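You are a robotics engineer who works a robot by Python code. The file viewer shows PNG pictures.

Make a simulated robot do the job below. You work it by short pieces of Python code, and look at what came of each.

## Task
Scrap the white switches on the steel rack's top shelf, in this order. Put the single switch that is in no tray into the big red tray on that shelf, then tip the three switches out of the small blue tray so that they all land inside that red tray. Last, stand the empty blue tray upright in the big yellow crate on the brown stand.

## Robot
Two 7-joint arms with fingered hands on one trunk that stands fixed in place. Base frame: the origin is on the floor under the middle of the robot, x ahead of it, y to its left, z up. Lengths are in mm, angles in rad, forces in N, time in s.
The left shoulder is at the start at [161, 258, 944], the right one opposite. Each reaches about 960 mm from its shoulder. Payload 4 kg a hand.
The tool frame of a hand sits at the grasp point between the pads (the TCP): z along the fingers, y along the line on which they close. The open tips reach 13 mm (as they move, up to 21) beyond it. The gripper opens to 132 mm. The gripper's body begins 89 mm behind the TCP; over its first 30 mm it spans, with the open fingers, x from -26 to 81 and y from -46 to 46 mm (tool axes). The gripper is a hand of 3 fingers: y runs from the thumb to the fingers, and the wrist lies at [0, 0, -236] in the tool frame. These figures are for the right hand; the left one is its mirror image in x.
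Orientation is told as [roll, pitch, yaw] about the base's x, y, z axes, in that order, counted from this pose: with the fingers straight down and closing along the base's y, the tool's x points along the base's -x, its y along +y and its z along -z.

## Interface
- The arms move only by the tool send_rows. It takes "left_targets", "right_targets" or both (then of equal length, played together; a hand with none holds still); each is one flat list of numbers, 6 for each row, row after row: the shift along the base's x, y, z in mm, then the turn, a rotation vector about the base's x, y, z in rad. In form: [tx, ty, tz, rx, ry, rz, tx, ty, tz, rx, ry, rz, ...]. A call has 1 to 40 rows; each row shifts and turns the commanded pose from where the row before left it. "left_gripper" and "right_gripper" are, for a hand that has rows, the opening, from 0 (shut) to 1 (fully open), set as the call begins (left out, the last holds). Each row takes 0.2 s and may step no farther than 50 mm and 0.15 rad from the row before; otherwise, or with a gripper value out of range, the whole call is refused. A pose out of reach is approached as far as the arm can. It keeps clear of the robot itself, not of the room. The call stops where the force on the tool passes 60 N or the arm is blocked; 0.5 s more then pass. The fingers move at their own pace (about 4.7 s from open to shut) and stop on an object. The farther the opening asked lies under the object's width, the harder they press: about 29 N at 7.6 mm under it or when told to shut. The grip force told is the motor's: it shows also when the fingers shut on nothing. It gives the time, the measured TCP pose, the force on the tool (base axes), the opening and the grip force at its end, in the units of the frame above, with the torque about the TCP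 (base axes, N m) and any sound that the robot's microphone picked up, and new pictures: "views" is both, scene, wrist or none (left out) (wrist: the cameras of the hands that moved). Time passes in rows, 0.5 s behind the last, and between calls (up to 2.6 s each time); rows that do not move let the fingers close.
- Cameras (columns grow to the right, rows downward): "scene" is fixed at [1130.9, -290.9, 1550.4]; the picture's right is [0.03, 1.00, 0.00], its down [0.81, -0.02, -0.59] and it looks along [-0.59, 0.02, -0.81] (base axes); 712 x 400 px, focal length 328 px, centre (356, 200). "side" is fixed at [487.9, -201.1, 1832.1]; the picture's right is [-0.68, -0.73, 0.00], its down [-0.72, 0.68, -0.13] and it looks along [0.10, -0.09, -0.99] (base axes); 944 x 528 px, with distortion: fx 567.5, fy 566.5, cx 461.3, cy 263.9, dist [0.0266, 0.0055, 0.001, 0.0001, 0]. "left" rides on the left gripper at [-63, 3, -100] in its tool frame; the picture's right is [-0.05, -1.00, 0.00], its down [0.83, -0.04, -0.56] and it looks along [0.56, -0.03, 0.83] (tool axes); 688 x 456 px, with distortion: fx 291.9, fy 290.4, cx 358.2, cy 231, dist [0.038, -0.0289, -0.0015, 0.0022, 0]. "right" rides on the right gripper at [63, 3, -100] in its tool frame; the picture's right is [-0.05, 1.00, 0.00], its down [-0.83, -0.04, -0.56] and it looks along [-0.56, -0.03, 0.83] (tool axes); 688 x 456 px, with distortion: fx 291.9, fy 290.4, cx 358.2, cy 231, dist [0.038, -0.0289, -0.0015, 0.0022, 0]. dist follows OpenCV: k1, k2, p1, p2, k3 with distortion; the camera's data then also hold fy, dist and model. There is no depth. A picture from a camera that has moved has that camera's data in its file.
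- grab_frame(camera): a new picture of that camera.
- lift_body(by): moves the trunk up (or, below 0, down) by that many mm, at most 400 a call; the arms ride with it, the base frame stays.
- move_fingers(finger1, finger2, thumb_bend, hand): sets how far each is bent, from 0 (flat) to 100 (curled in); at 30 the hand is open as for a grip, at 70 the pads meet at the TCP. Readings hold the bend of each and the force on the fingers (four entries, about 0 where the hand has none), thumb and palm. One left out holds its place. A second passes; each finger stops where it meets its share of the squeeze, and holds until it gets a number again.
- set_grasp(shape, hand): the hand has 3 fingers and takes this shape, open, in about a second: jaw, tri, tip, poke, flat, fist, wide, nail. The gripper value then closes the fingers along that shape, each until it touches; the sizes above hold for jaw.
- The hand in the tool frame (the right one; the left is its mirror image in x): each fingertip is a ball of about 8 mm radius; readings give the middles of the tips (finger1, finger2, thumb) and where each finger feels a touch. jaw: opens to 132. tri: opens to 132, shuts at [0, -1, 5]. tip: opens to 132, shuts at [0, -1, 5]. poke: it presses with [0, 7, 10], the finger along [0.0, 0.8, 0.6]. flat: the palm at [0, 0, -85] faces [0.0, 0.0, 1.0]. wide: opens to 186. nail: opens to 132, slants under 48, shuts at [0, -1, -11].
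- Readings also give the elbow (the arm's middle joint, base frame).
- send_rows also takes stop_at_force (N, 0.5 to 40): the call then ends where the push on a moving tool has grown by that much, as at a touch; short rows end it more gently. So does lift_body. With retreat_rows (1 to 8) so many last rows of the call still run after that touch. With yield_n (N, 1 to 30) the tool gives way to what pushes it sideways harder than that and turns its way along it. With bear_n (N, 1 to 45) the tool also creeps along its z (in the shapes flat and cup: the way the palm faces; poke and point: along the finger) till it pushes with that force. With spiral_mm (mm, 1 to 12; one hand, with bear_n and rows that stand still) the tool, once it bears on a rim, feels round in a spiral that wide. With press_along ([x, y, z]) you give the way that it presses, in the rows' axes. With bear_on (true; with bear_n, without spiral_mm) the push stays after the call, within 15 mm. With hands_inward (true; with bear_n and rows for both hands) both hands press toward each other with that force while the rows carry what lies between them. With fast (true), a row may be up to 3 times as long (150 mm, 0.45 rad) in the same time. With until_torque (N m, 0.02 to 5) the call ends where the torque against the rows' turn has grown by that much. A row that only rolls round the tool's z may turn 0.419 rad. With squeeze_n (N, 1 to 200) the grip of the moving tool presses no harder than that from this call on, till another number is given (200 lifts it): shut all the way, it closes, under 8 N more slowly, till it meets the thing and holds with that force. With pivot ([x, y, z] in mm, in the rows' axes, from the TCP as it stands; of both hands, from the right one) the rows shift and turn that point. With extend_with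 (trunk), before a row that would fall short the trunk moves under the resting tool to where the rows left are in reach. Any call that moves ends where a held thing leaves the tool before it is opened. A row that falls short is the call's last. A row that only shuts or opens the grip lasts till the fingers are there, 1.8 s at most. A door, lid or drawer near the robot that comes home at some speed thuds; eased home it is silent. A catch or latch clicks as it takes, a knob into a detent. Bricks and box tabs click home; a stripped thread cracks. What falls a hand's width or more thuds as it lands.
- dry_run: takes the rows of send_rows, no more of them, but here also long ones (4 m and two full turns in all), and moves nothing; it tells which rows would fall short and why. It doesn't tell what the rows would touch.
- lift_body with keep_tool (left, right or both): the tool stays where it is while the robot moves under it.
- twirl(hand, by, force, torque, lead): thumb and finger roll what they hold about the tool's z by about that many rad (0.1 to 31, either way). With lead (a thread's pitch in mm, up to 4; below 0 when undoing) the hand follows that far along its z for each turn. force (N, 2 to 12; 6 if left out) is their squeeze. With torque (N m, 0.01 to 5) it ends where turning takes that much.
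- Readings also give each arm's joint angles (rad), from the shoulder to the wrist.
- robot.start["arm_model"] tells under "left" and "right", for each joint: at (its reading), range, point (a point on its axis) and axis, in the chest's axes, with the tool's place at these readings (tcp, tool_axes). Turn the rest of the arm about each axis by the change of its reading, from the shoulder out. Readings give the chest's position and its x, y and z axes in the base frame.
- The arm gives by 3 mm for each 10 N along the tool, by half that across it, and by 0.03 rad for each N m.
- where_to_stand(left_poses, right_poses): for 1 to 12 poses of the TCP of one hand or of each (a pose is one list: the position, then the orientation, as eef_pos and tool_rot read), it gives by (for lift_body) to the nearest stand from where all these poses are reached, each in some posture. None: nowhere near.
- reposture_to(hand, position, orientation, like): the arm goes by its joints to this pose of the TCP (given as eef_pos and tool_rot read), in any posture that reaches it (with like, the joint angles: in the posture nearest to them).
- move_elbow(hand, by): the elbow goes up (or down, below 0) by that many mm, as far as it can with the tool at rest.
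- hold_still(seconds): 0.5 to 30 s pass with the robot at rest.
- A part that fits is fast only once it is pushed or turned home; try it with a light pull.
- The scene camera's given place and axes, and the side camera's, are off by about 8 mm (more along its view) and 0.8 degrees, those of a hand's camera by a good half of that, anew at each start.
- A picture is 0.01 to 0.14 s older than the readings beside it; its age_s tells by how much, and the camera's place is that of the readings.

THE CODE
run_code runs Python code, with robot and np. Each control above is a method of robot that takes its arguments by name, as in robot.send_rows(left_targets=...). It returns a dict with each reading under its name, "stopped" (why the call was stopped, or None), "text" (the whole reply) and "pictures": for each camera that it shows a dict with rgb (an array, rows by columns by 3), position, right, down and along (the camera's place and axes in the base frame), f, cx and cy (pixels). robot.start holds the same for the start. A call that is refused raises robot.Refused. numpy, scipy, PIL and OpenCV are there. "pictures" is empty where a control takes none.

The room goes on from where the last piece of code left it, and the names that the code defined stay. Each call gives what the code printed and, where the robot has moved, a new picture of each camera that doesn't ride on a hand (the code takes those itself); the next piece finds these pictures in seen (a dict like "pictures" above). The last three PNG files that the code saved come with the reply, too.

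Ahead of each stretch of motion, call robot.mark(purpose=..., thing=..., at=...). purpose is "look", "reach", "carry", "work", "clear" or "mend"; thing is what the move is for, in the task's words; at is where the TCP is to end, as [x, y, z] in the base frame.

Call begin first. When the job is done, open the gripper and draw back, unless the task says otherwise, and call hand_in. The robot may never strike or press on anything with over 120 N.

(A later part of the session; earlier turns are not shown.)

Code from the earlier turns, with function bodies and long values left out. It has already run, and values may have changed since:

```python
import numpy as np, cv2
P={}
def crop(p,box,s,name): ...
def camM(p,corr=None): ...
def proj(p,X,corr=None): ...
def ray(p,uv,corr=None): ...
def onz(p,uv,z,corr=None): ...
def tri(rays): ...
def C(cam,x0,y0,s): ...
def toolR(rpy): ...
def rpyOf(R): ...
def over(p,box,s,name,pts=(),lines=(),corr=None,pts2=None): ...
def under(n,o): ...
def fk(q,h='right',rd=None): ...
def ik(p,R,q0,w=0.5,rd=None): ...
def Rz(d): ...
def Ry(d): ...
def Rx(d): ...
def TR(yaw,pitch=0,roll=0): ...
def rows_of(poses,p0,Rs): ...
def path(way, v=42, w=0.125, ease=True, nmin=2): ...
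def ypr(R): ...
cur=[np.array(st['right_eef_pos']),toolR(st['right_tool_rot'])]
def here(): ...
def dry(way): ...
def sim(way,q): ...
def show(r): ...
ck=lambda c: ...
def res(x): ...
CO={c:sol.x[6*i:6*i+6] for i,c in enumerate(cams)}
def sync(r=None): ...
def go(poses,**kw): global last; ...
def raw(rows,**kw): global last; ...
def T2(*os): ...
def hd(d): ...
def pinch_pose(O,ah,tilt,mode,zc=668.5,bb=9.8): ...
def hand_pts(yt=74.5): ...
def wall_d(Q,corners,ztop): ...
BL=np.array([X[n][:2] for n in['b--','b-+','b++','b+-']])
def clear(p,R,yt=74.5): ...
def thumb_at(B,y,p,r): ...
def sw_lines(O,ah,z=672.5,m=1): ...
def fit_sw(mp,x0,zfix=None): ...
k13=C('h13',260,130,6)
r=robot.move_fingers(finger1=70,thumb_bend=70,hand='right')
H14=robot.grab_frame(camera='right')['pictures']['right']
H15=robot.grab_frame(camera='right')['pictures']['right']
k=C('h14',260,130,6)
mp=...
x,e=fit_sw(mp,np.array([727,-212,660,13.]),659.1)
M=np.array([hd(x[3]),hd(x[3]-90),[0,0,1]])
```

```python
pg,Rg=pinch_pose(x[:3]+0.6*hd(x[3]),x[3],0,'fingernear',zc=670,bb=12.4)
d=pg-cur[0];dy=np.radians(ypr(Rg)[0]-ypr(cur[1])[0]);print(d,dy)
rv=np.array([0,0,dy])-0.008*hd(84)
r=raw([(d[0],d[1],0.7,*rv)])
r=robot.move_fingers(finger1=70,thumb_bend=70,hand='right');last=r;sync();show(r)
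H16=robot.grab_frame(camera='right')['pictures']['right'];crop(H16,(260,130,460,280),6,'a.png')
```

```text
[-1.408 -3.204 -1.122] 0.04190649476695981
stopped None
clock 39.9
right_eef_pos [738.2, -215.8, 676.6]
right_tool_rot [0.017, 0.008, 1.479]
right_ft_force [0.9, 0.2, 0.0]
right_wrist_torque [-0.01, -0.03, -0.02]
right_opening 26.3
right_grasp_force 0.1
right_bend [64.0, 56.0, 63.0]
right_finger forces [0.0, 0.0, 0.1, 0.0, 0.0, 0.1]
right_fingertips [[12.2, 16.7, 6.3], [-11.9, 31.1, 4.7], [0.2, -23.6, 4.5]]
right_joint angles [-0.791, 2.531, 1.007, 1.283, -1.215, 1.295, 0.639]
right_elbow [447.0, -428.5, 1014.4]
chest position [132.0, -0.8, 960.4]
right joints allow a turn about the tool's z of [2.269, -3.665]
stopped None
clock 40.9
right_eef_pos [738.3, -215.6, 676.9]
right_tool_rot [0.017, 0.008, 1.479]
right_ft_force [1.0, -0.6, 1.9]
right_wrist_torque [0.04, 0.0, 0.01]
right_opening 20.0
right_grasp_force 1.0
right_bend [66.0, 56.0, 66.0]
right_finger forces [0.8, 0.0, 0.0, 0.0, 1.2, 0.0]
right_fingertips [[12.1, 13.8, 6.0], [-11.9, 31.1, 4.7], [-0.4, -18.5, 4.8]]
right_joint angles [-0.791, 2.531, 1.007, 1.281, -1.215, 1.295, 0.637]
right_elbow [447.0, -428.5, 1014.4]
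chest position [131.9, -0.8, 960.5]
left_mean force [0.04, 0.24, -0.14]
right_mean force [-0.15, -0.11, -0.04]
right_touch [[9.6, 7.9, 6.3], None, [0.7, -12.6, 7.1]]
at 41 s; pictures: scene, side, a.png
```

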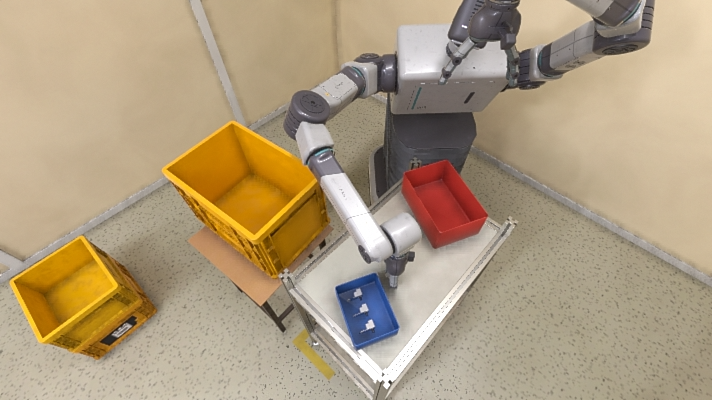

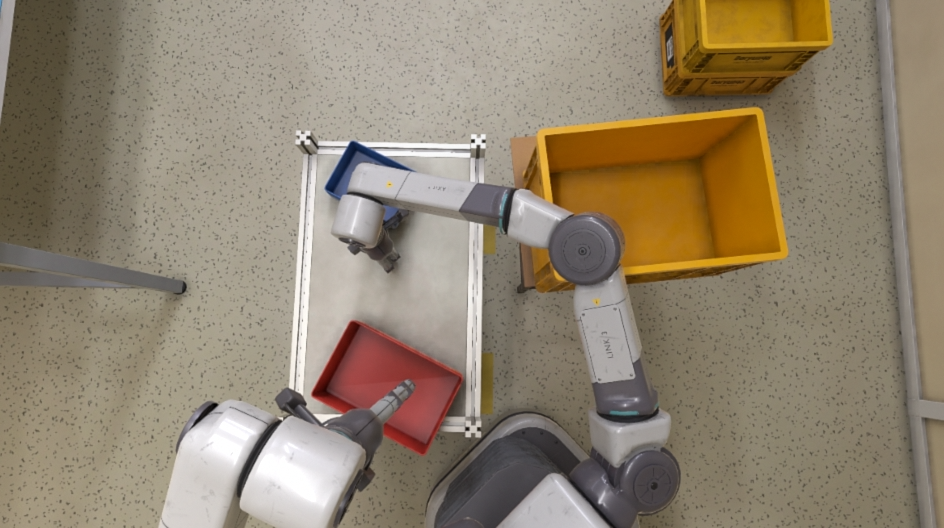

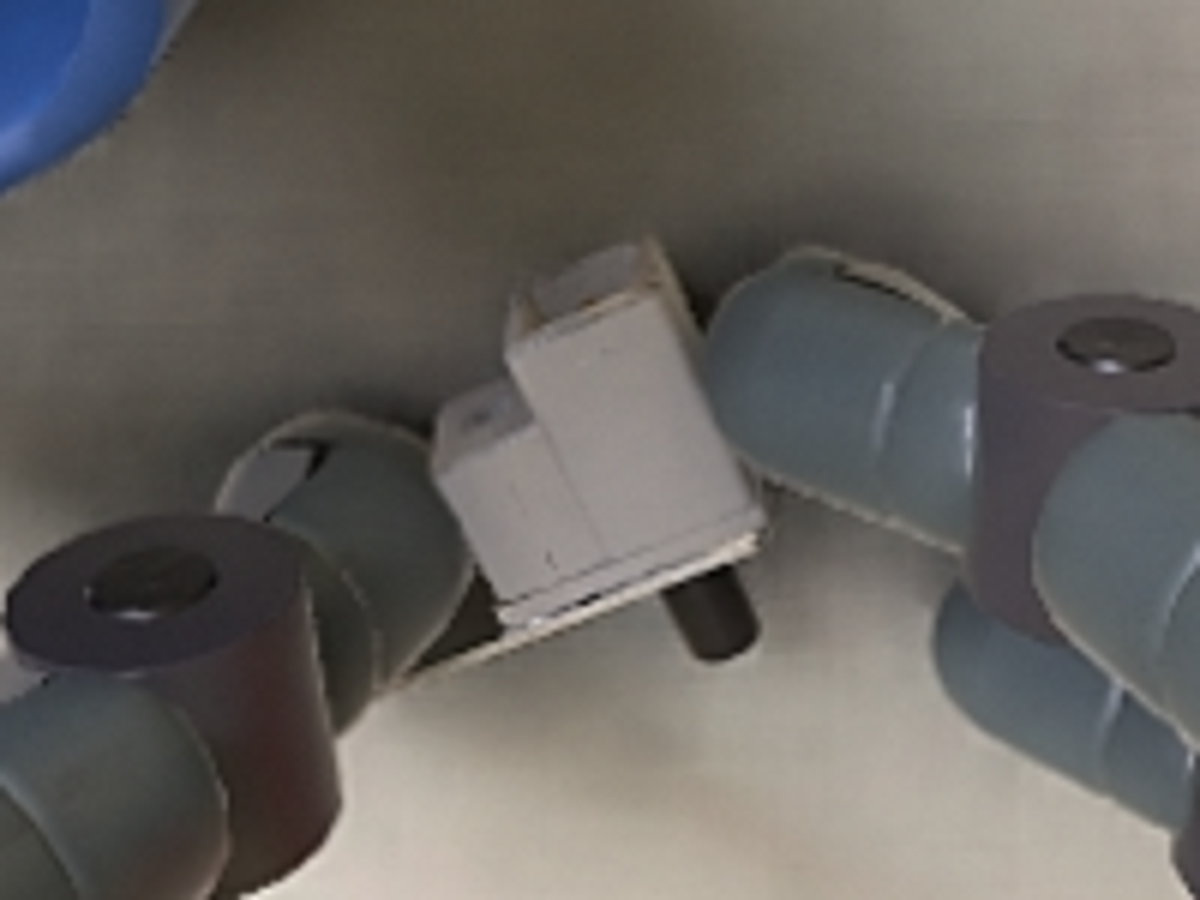

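```python
r=robot.hold_still(seconds=0.5);last=r;sync();show(r)
H17=robot.grab_frame(camera='right')['pictures']['right'];crop(H17,(260,130,460,280),6,'a.png')
```

```text
stopped None
clock 41.4
right_eef_pos [738.4, -215.6, 676.9]
right_tool_rot [0.017, 0.008, 1.479]
right_ft_force [0.6, -0.8, 0.6]
right_wrist_torque [0.01, 0.0, 0.0]
right_opening 20.0
right_grasp_force 1.0
right_bend [66.0, 56.0, 66.0]
right_finger forces [1.0, 0.0, 0.0, 0.1, 1.4, 0.0]
right_fingertips [[12.1, 13.8, 6.0], [-11.9, 31.1, 4.7], [-0.4, -18.5, 4.8]]
right_joint angles [-0.791, 2.531, 1.007, 1.281, -1.215, 1.295, 0.637]
right_elbow [447.0, -428.5, 1014.4]
chest position [132.0, -0.8, 960.5]
left_mean force [-0.23, -0.13, 0.01]
right_mean force [0.09, -0.29, 0.62]
right_touch [[8.6, 7.1, 5.7], None, [0.8, -13.4, 8.1]]
at 41 s; pictures: scene, side, a.png
```

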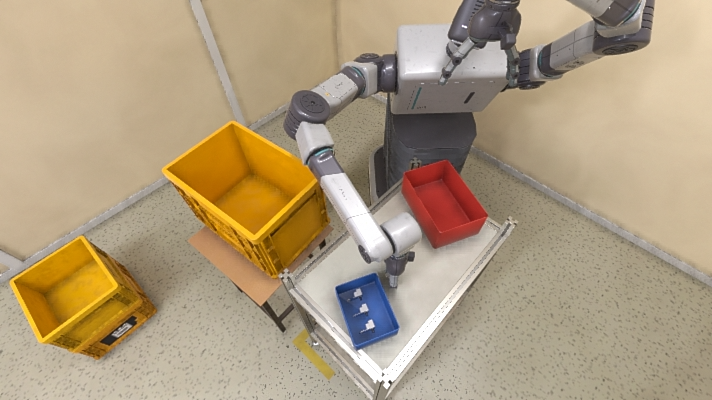

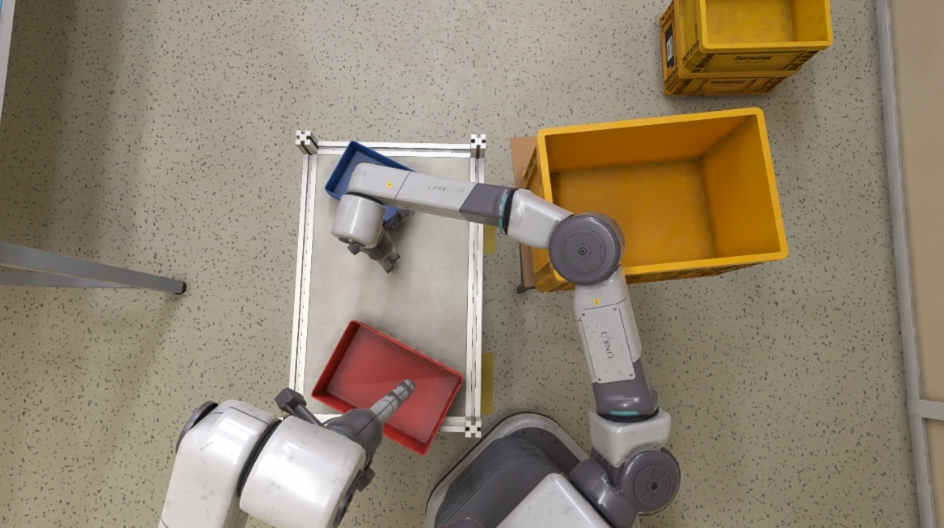

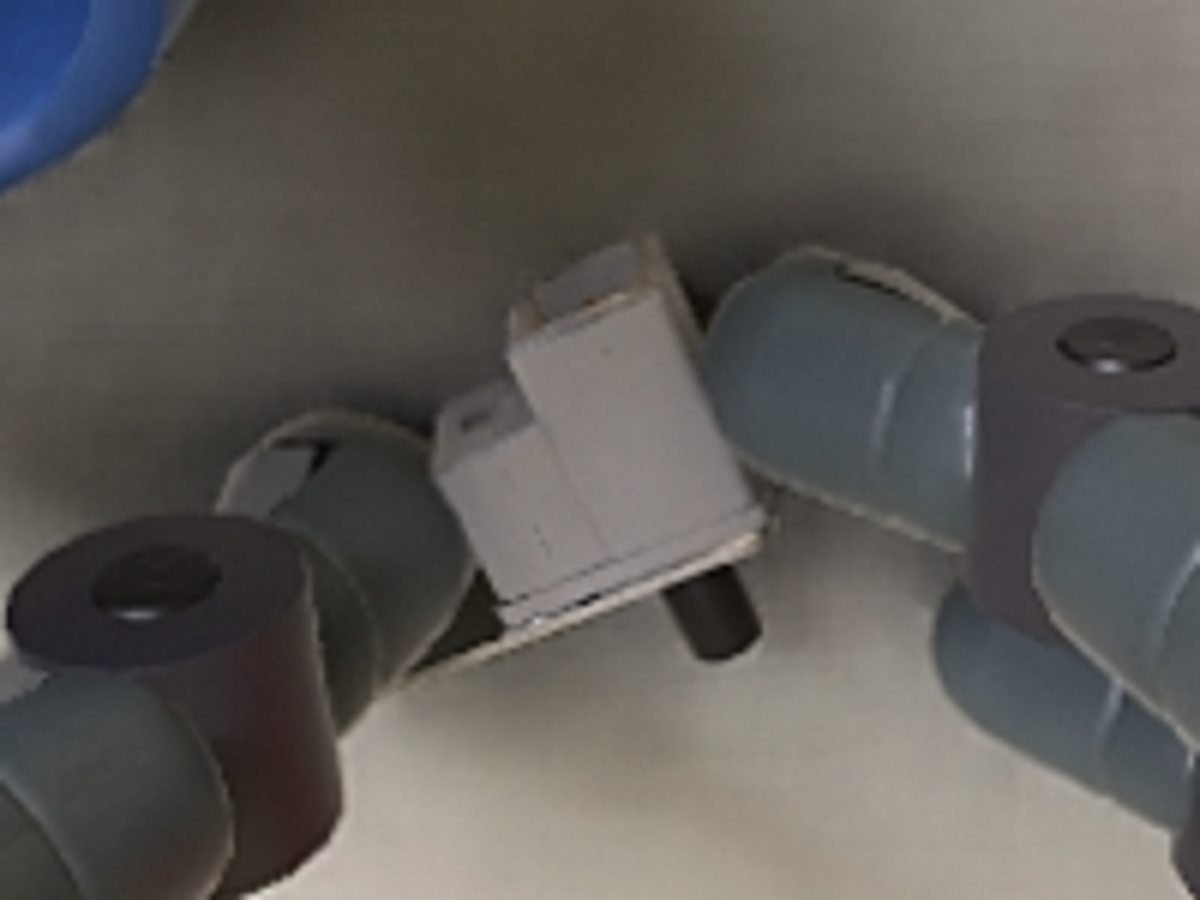

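```python
robot.mark(purpose='carry',thing='the single white switch, into the big red tray',at=[537,-28,684])
r=raw([(0,0,3),(0,0,5)],squeeze_n=7,views='wrist')
H18=r['pictures']['right'];crop(H18,(260,130,460,280),6,'a.png')
```

```text
stopped None
clock 42.1
right_eef_pos [738.4, -215.9, 683.2]
right_tool_rot [0.017, 0.008, 1.479]
right_ft_force [-0.7, -0.6, 0.1]
right_wrist_torque [0.05, 0.0, 0.01]
right_opening 20.0
right_grasp_force 0.6
right_bend [66.0, 56.0, 66.0]
right_finger forces [1.0, 0.0, 0.0, 0.1, 1.0, 0.0]
right_fingertips [[12.1, 13.8, 6.0], [-11.9, 31.1, 4.7], [-0.4, -18.5, 4.8]]
right_joint angles [-0.778, 2.532, 1.009, 1.279, -1.208, 1.306, 0.635]
right_elbow [443.5, -431.4, 1017.7]
chest position [131.9, -0.8, 960.5]
right_touch [[9.0, 7.9, 5.9], None, [2.7, -10.5, 5.7]]
right joints allow a turn about the tool's z of [2.269, -3.665]
at 42 s; pictures: scene, side, a.png
```

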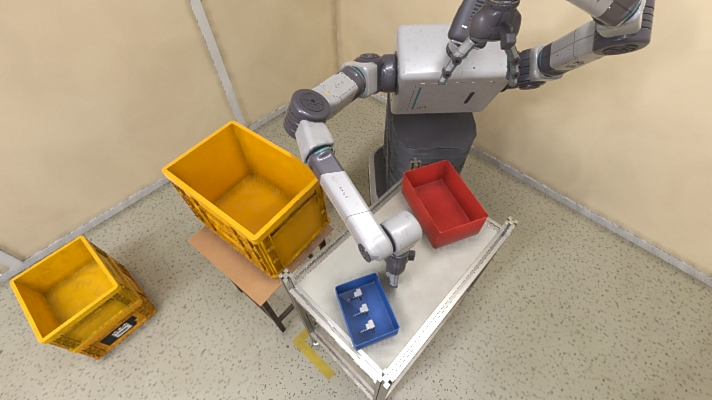

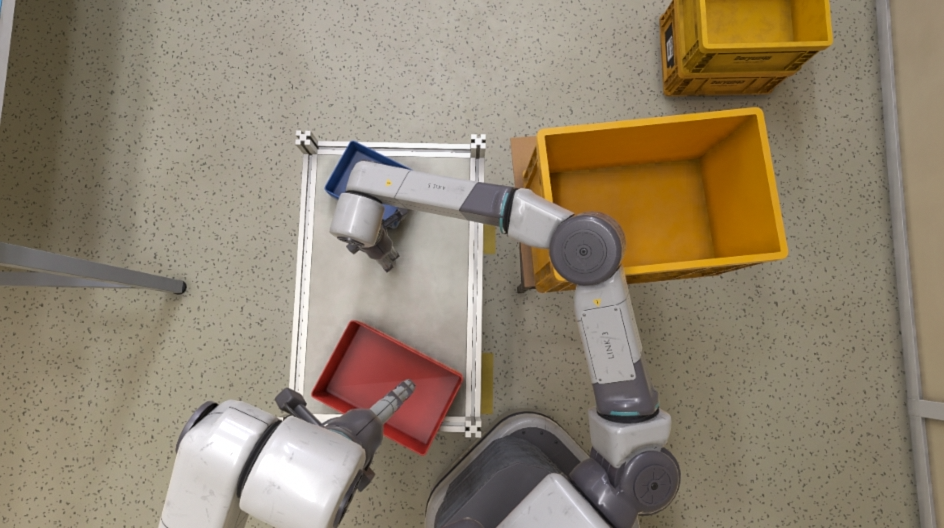

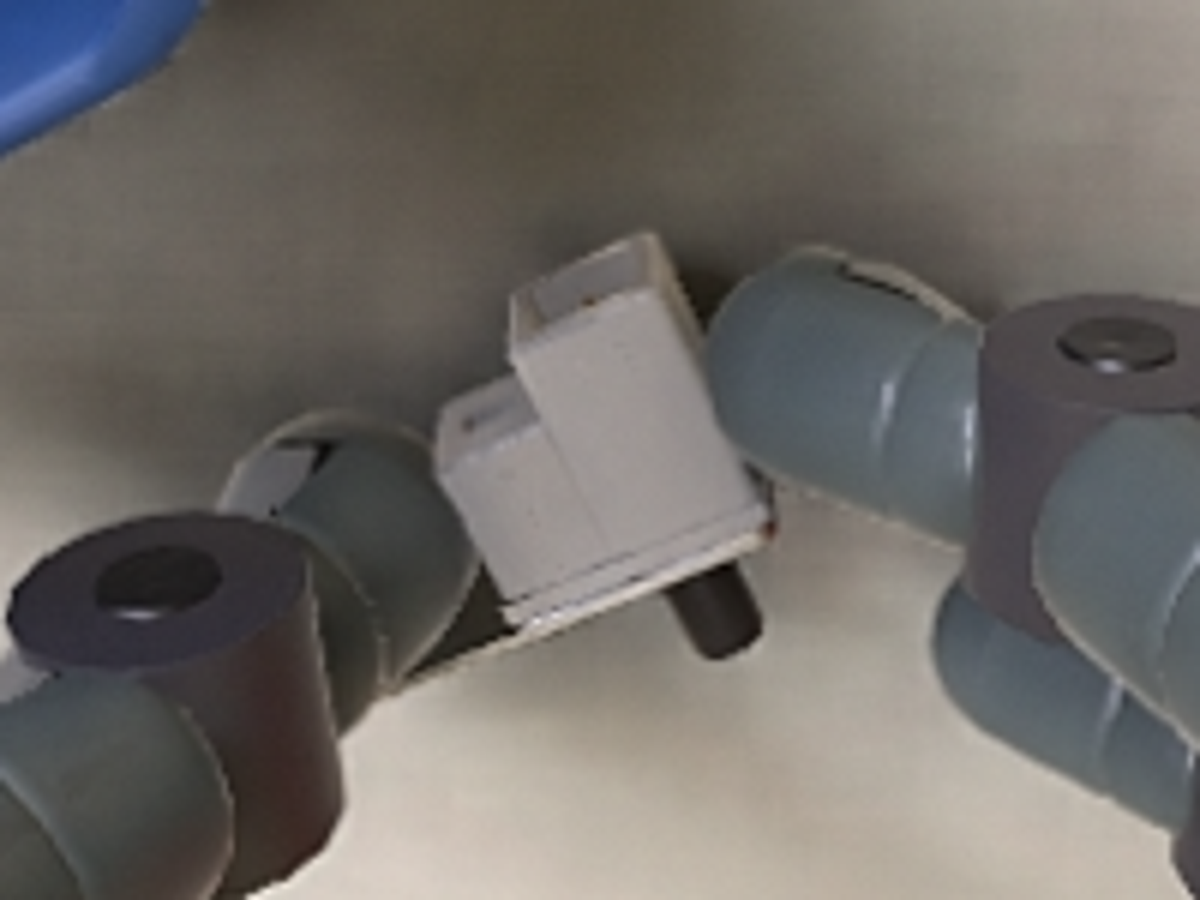

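```python
r=robot.move_fingers(finger1=70,thumb_bend=70,hand='right');last=r;sync();show(r)
H19=robot.grab_frame(camera='right')['pictures']['right'];crop(H19,(260,130,460,280),6,'a.png')
h=here()
way=[h,[h[0]-14,h[1]+4,725,78,-3,0],[660,-160,797,52,-9,7],[570,-75,803,26,-2,13],[538,-30,765,19,0,14],[537,-28,700,19,0,14]]
ps=path(way,v=30,w=0.11); print(len(ps))
for p,R in ps: print(p.round(),{k:float(v) for k,v in clear(p,R,31).items()})
d=robot.dry_run(right_targets=rows_of(ps,*cur)); print(d['text'])
```

```text
stopped None
clock 43.0
right_eef_pos [738.4, -216.1, 682.8]
right_tool_rot [0.017, 0.008, 1.479]
right_ft_force [0.5, -0.5, 1.3]
right_wrist_torque [0.02, -0.01, 0.0]
right_opening 18.2
right_grasp_force 4.1
right_bend [64.0, 56.0, 68.0]
right_finger forces [4.5, 0.0, 0.1, 0.0, 4.4, 0.0]
right_fingertips [[12.5, 16.9, 6.5], [-11.9, 31.1, 4.7], [0.1, -13.5, 5.4]]
right_joint angles [-0.778, 2.531, 1.009, 1.279, -1.208, 1.306, 0.635]
right_elbow [443.5, -431.4, 1017.7]
chest position [132.0, -0.8, 960.5]
left_mean force [0.13, 0.15, -0.11]
right_mean force [0.1, 0.05, -0.14]
right_touch [[8.6, 12.6, 6.7], None, [2.9, -7.8, 6.0]]
17
[ 736. -216.  692.] {'blue': 19.0, 'red': 113.0, 'crate': 268.0, 'shelf': 18.0}
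[ 730. -214.  711.] {'blue': 24.0, 'red': 109.0, 'crate': 263.0, 'shelf': 37.0}
[ 718. -209.  737.] {'blue': 39.0, 'red': 99.0, 'crate': 258.0, 'shelf': 63.0}
[ 705. -200.  759.] {'blue': 60.0, 'red': 87.0, 'crate': 258.0, 'shelf': 85.0}
[ 690. -187.  777.] {'blue': 82.0, 'red': 75.0, 'crate': 260.0, 'shelf': 102.0}
[ 675. -173.  791.] {'blue': 104.0, 'red': 63.0, 'crate': 263.0, 'shelf': 115.0}
[ 658. -158.  797.] {'blue': 123.0, 'red': 49.0, 'crate': 265.0, 'shelf': 120.0}
[ 639. -142.  799.] {'blue': 143.0, 'red': 38.0, 'crate': 269.0, 'shelf': 121.0}
[ 619. -124.  801.] {'blue': 165.0, 'red': 34.0, 'crate': 278.0, 'shelf': 122.0}
[ 598. -105.  802.] {'blue': 190.0, 'red': 38.0, 'crate': 292.0, 'shelf': 123.0}
[578. -84. 803.] {'blue': 216.0, 'red': 25.0, 'crate': 310.0, 'shelf': 123.0}
[559. -61. 799.] {'blue': 240.0, 'red': 27.0, 'crate': 329.0, 'shelf': 118.0}
[545. -41. 784.] {'blue': 257.0, 'red': 32.0, 'crate': 344.0, 'shelf': 103.0}
[538. -30. 759.] {'blue': 262.0, 'red': 29.0, 'crate': 348.0, 'shelf': 78.0}
[537. -28. 729.] {'blue': 257.0, 'red': 21.0, 'crate': 342.0, 'shelf': 49.0}
[537. -28. 710.] {'blue': 255.0, 'red': 20.0, 'crate': 335.0, 'shelf': 29.0}
[537. -28. 700.] {'blue': 255.0, 'red': 20.0, 'crate': 332.0, 'shelf': 19.0}
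every row is in reach
right fingertips at the last pose, as now bent (base frame): [[519.0, -14.0, 697.0], [538.0, 7.0, 703.0], [541.0, -38.0, 692.0]]
at 43 s; pictures: scene, side, a.png
```

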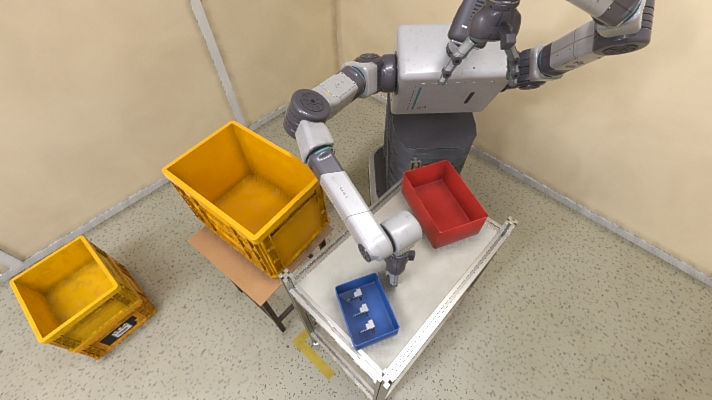

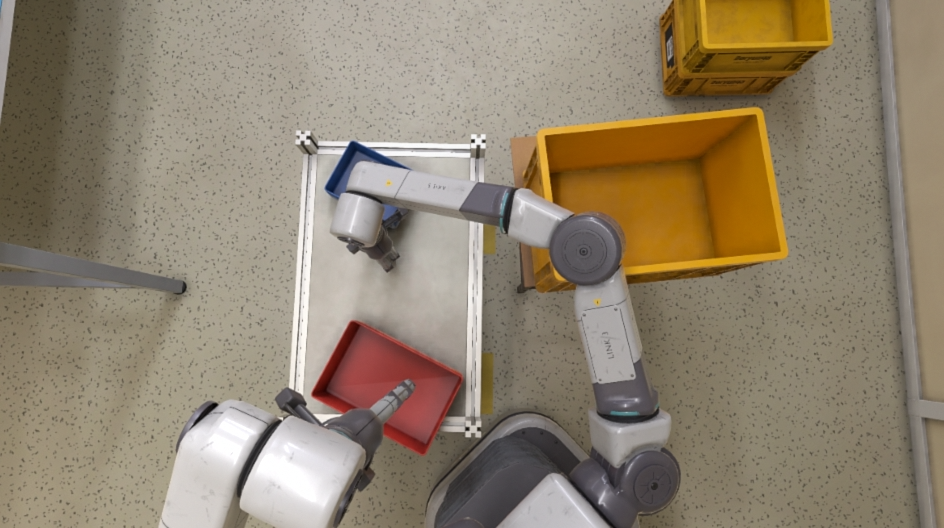

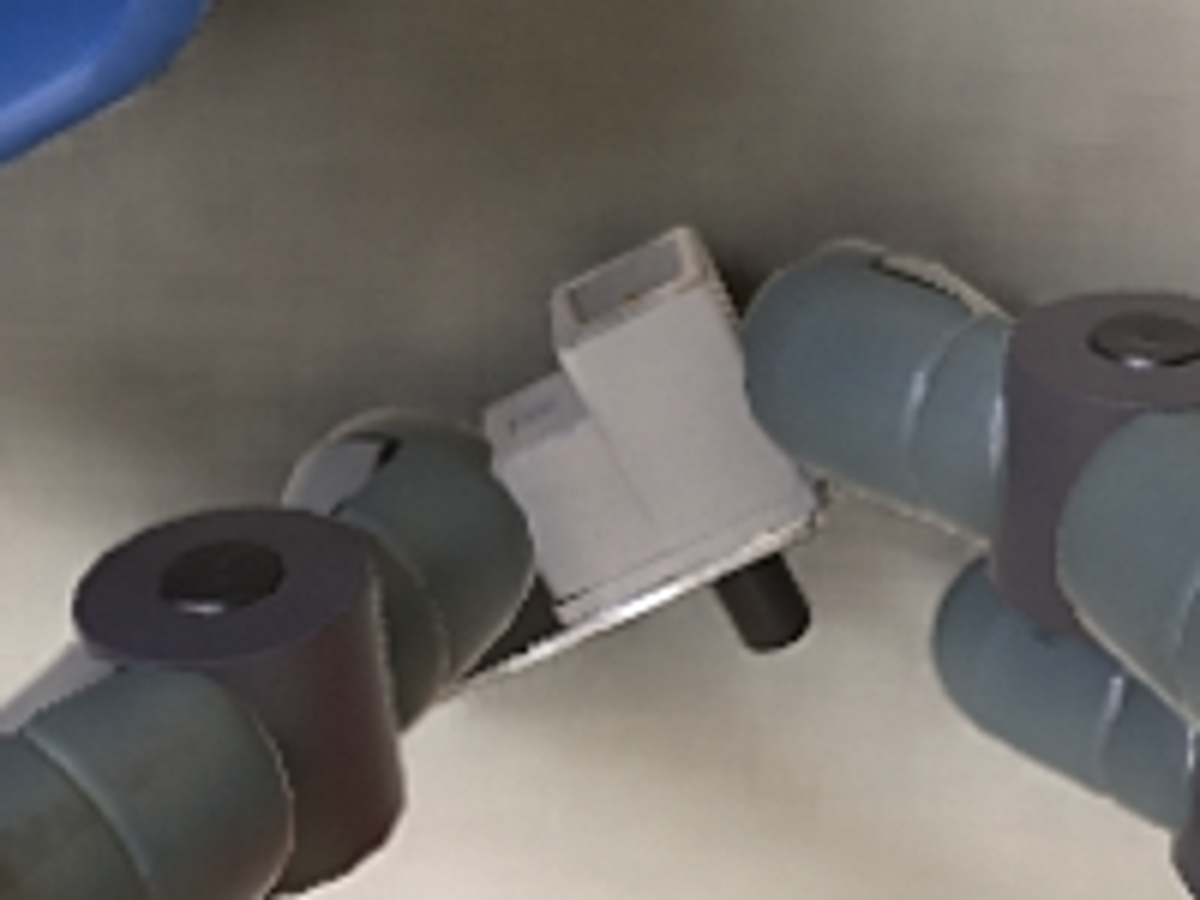

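```python
r=robot.hold_still(seconds=1.0);last=r;sync();show(r)
H20=robot.grab_frame(camera='right')['pictures']['right'];crop(H20,(260,130,460,280),6,'a.png')
g=lambda H:cv2.cvtColor(H['rgb'],cv2.COLOR_RGB2GRAY)
crop(np.dstack([g(H19),g(H20),g(H20)]),(300,150,430,260),8,'b.png')
```

```text
stopped None
clock 44.0
right_eef_pos [738.4, -216.1, 682.8]
right_tool_rot [0.017, 0.008, 1.479]
right_ft_force [-0.7, -1.1, 0.1]
right_wrist_torque [-0.04, 0.01, -0.01]
right_opening 18.2
right_grasp_force 4.8
right_bend [63.0, 56.0, 69.0]
right_finger forces [4.6, 0.0, 0.1, 0.0, 4.5, 0.1]
right_fingertips [[12.5, 16.9, 6.5], [-11.9, 31.1, 4.7], [0.1, -13.5, 5.4]]
right_joint angles [-0.778, 2.531, 1.009, 1.279, -1.208, 1.306, 0.635]
right_elbow [443.5, -431.4, 1017.7]
chest position [132.0, -0.8, 960.5]
left_mean force [0.0, 0.25, 0.04]
right_mean force [-0.11, 0.11, 0.09]
right_touch [[7.9, 12.2, 6.9], None, [2.9, -6.7, 5.6]]
at 44 s; pictures: scene, side, a.png, b.png
```

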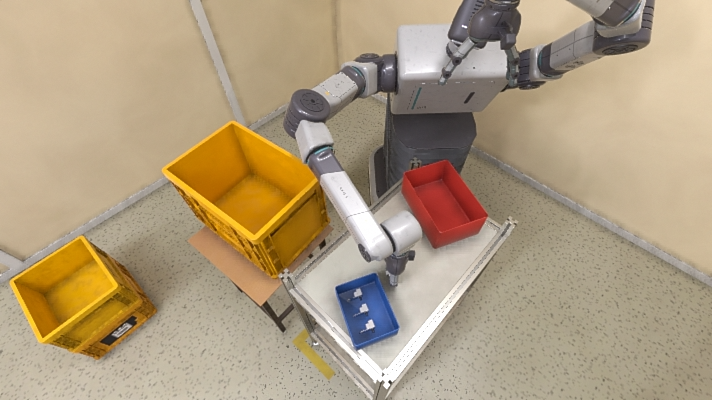

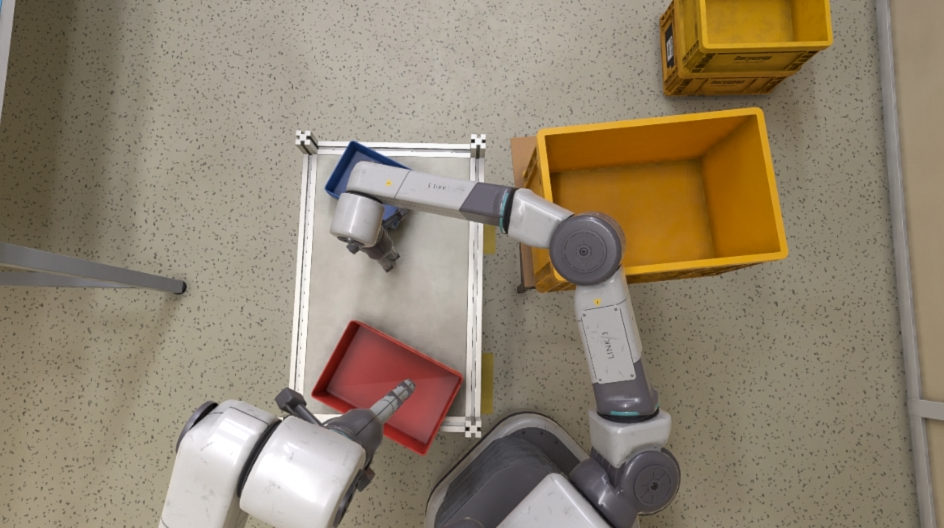

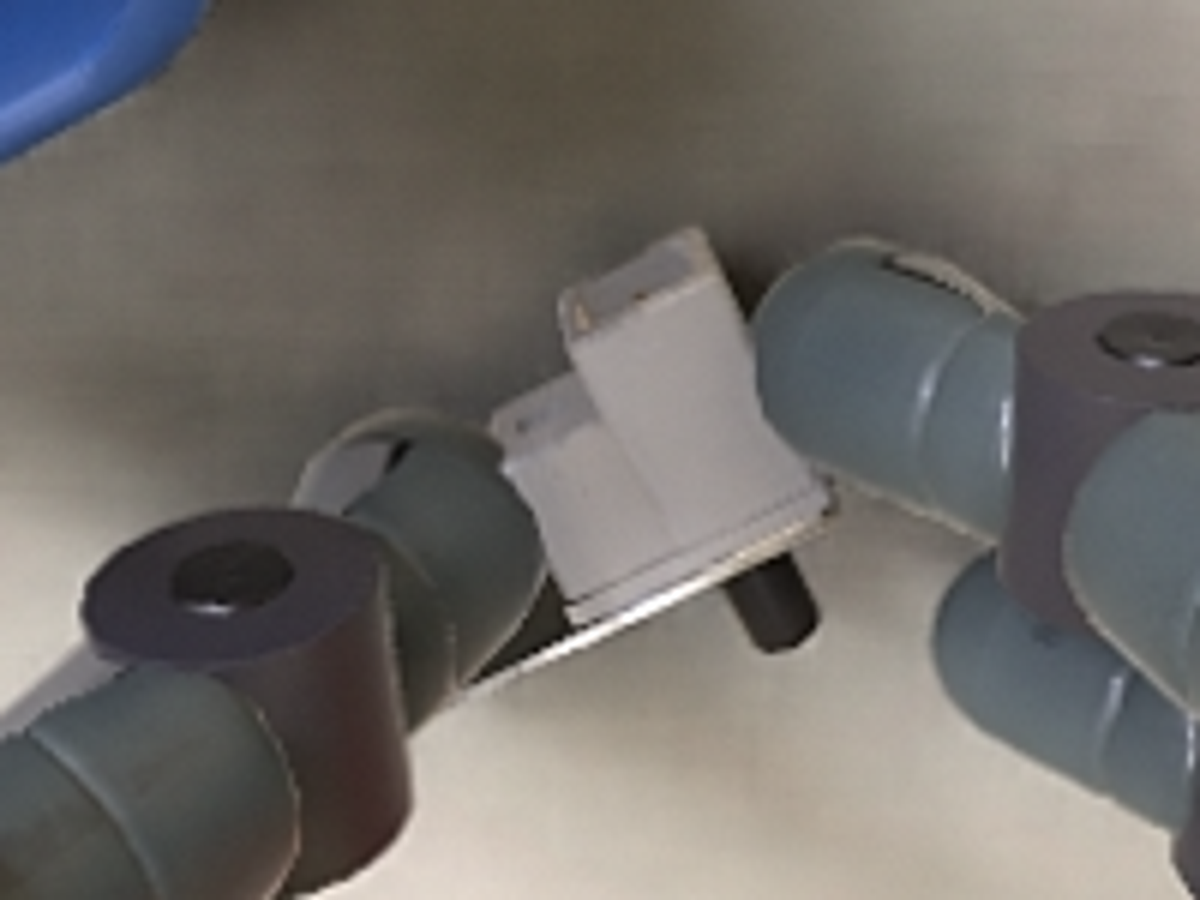

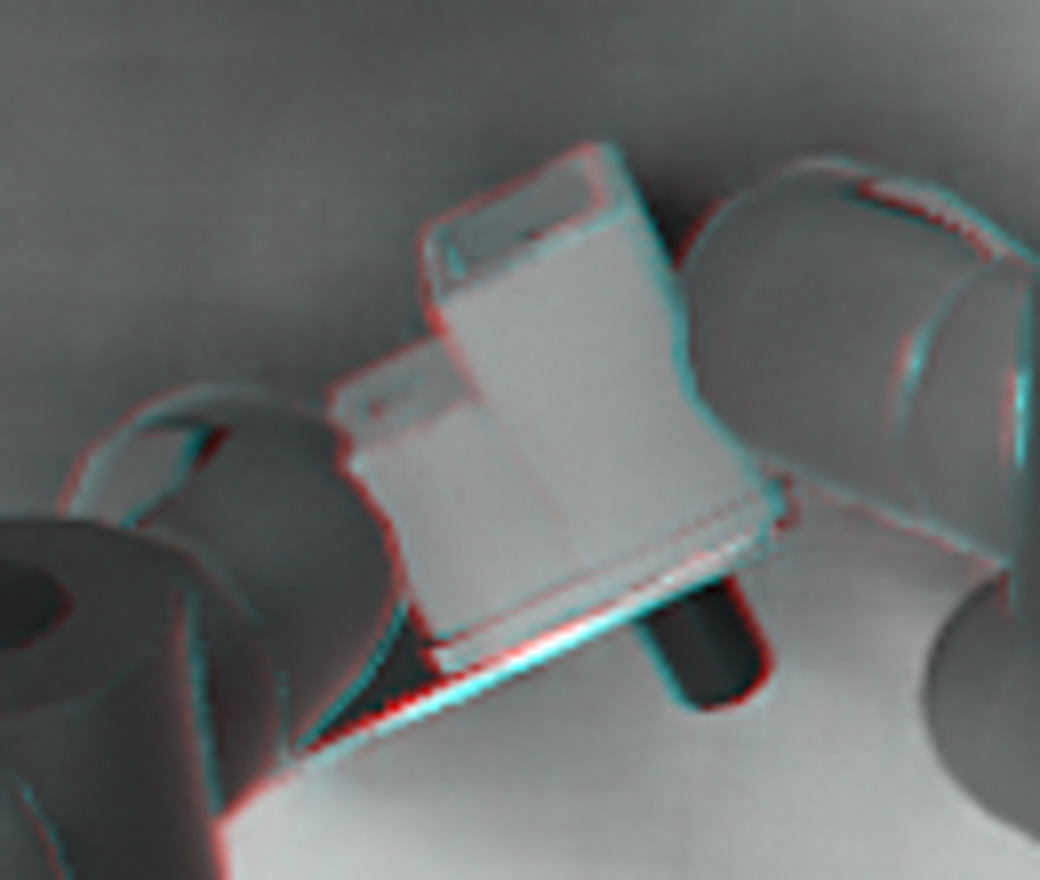

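```python
robot.mark(purpose='carry',thing='the single white switch, into the big red tray',at=[537,-28,687])
way[0]=here();way[-1][2]=693
r=go(path(way,v=34,w=0.125),views='wrist')
H21=r['pictures']['right'];crop(H21,(0,0,688,456),2,'a.png');crop(H21,(260,130,460,280),6,'b.png')
```

```text
stopped None
clock 48.4
right_eef_pos [537.7, -28.2, 691.2]
right_tool_rot [0.244, 0.001, 0.337]
right_ft_force [-0.2, 0.4, -0.3]
right_wrist_torque [-0.01, 0.01, 0.01]
right_opening 18.2
right_grasp_force 4.1
right_bend [63.0, 56.0, 69.0]
right_finger forces [4.4, 0.0, 0.0, 0.0, 4.5, 0.0]
right_fingertips [[12.2, 17.3, 7.8], [-11.9, 31.1, 4.7], [0.1, -13.5, 5.4]]
right_joint angles [-0.726, 2.553, 1.08, 1.88, -1.175, 1.04, 2.334]
right_elbow [441.8, -422.0, 1035.9]
chest position [132.3, -0.2, 960.5]
right_touch [[9.2, 12.2, 7.2], None, [2.6, -6.7, 6.4]]
right joints allow a turn about the tool's z of [0.698, -5.411]
at 48 s; pictures: scene, side, a.png, b.png
```

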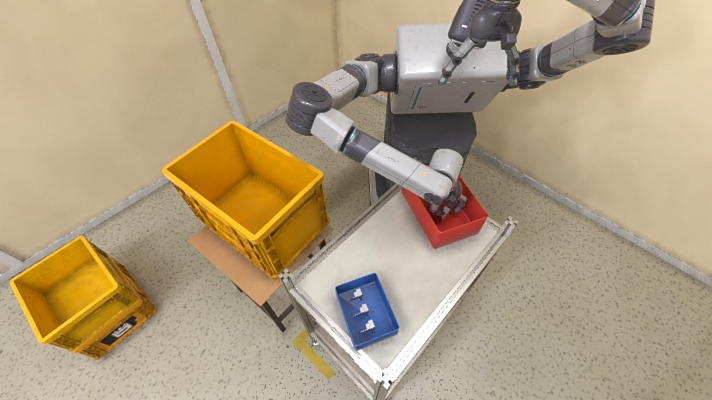

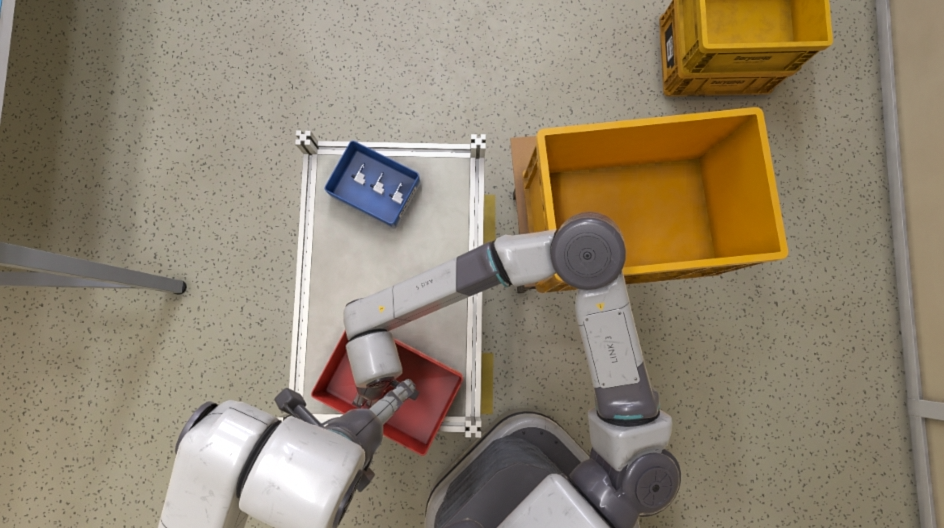

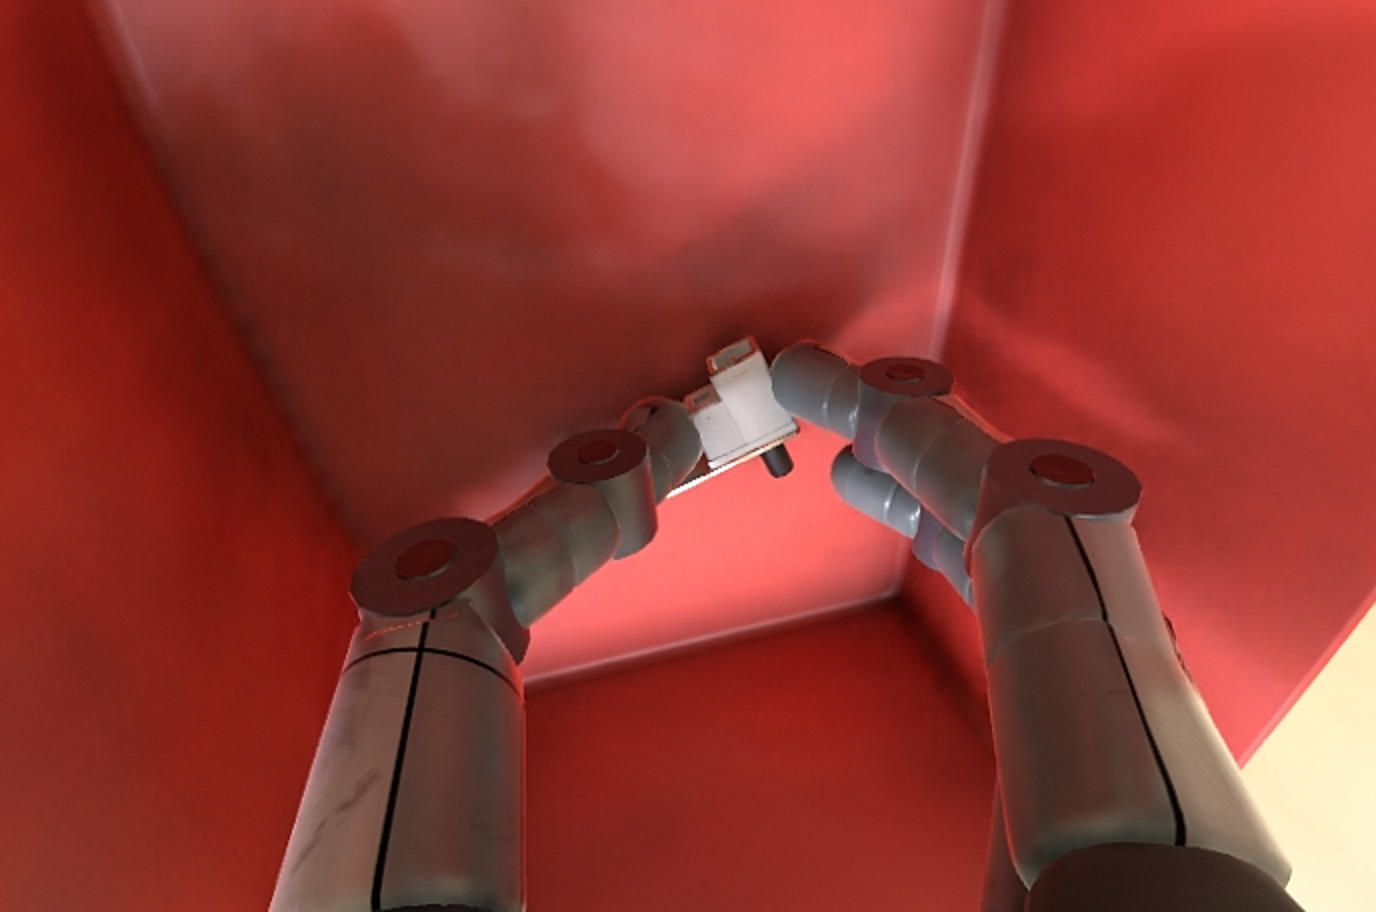

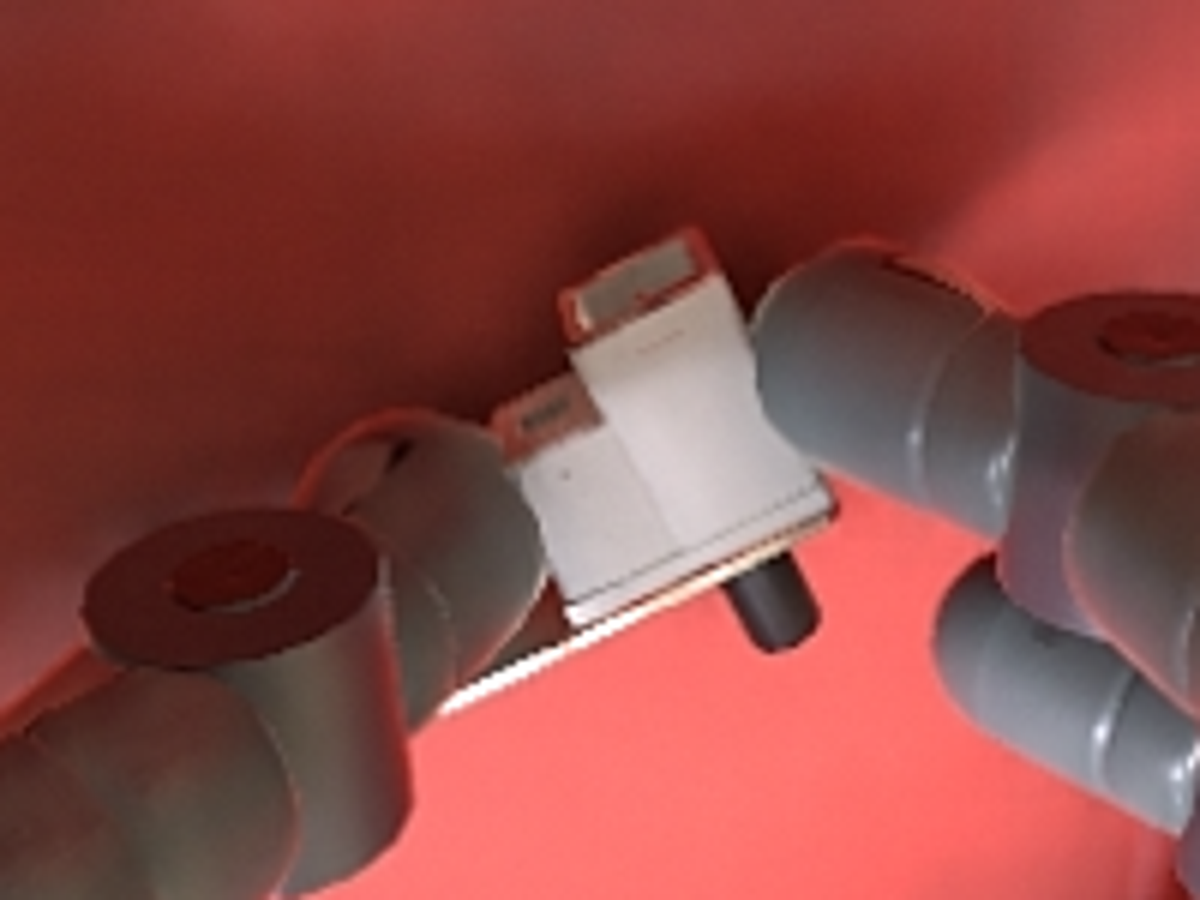

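```python
r=raw([(0,0,-3),(0,0,-2),(0,0,-1.5)],stop_at_force=2.5)
robot.mark(purpose='clear',thing='the single white switch in the big red tray',at=[540,-35,790])
r=raw([(0,0,0)]*2,right_gripper=0.34,views='wrist')
H22=r['pictures']['right'];crop(H22,(200,130,520,320),4,'a.png')
Bc=BL.mean(0);u=hd(19.4)
h=here()
hov=[Bc[0]-6*u[0],Bc[1]-6*u[1],745,19.4,-25,0]
way=[h,[538,-31,760,19,0,14],[570,-75,803,19,-3,13],[700,-200,805,19,-15,6],[810,-280,775,19.4,-24,1],hov]
ps=path(way,v=30);print(len(ps))
for i,(p,R) in enumerate(ps): print(p.round(),{k:float(v) for k,v in clear(p,R,min(74.5,31+3.2*(i+2))).items()})
print(robot.dry_run(right_targets=rows_of(ps,*cur))['text'])
```

```text
stopped None
clock 49.6
right_eef_pos [538.1, -27.7, 685.4]
right_tool_rot [0.244, 0.001, 0.337]
right_ft_force [-0.6, 0.4, -0.9]
right_wrist_torque [-0.03, 0.02, 0.01]
right_opening 18.2
right_grasp_force 5.1
right_bend [63.0, 56.0, 69.0]
right_finger forces [4.4, 0.0, 0.1, 0.1, 4.6, 0.0]
right_fingertips [[12.2, 17.3, 7.8], [-11.9, 31.1, 4.7], [0.1, -13.5, 5.4]]
right_joint angles [-0.737, 2.557, 1.082, 1.878, -1.187, 1.038, 2.339]
right_elbow [444.5, -423.4, 1034.3]
chest position [132.6, -0.3, 960.0]
right_touch [[8.7, 11.6, 7.3], None, [2.7, -7.5, 5.9]]
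right joints allow a turn about the tool's z of [0.524, -5.411]
stopped None
clock 51.8
right_eef_pos [537.9, -27.2, 685.5]
right_tool_rot [0.244, 0.001, 0.337]
right_ft_force [0.3, 1.1, 0.0]
right_wrist_torque [-0.03, 0.0, 0.0]
right_opening 45.5
right_grasp_force 0.0
right_bend [56.0, 56.0, 56.0]
right_finger forces [0.0, 0.1, 0.0, 0.0, 0.0, 0.1]
right_fingertips [[12.5, 31.6, 4.6], [-11.9, 32.1, 5.3], [-0.2, -31.0, 3.8]]
right_joint angles [-0.737, 2.557, 1.082, 1.878, -1.185, 1.037, 2.339]
right_elbow [448.9, -420.1, 1034.6]
chest position [132.5, -0.2, 960.1]
left_mean force [0.07, 0.23, 0.03]
right_mean force [0.14, -0.03, 0.25]
right joints allow a turn about the tool's z of [0.524, -5.411]
20
[538. -27. 695.] {'blue': 253.0, 'red': 18.0, 'crate': 331.0, 'shelf': 13.0}
[538. -28. 714.] {'blue': 253.0, 'red': 16.0, 'crate': 337.0, 'shelf': 31.0}
[538. -29. 742.] {'blue': 255.0, 'red': 16.0, 'crate': 345.0, 'shelf': 58.0}
[540. -34. 770.] {'blue': 257.0, 'red': 20.0, 'crate': 345.0, 'shelf': 85.0}
[551. -50. 790.] {'blue': 242.0, 'red': 13.0, 'crate': 334.0, 'shelf': 105.0}
[566. -70. 802.] {'blue': 221.0, 'red': 21.0, 'crate': 323.0, 'shelf': 117.0}
[585. -92. 804.] {'blue': 194.0, 'red': 43.0, 'crate': 308.0, 'shelf': 118.0}
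[ 604. -113.  804.] {'blue': 165.0, 'red': 60.0, 'crate': 294.0, 'shelf': 119.0}
[ 624. -133.  804.] {'blue': 138.0, 'red': 47.0, 'crate': 283.0, 'shelf': 120.0}
[ 645. -152.  805.] {'blue': 113.0, 'red': 41.0, 'crate': 273.0, 'shelf': 121.0}
[ 666. -171.  805.] {'blue': 92.0, 'red': 44.0, 'crate': 266.0, 'shelf': 122.0}
[ 687. -190.  805.] {'blue': 78.0, 'red': 54.0, 'crate': 262.0, 'shelf': 124.0}
[ 709. -208.  805.] {'blue': 73.0, 'red': 70.0, 'crate': 258.0, 'shelf': 124.0}
[ 731. -225.  802.] {'blue': 71.0, 'red': 90.0, 'crate': 254.0, 'shelf': 123.0}
[ 754. -242.  797.] {'blue': 69.0, 'red': 112.0, 'crate': 250.0, 'shelf': 120.0}
[ 776. -258.  790.] {'blue': 68.0, 'red': 136.0, 'crate': 246.0, 'shelf': 114.0}
[ 798. -273.  781.] {'blue': 55.0, 'red': 160.0, 'crate': 243.0, 'shelf': 105.0}
[ 819. -285.  767.] {'blue': 41.0, 'red': 181.0, 'crate': 242.0, 'shelf': 90.0}
[ 830. -291.  753.] {'blue': 29.0, 'red': 192.0, 'crate': 241.0, 'shelf': 75.0}
[ 835. -294.  745.] {'blue': 20.0, 'red': 197.0, 'crate': 241.0, 'shelf': 67.0}
every row is in reach
right fingertips at the last pose, as now bent (base frame): [[815.0, -267.0, 736.0], [836.0, -259.0, 747.0], [846.0, -322.0, 743.0]]
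at 52 s; pictures: scene, side, a.png
```

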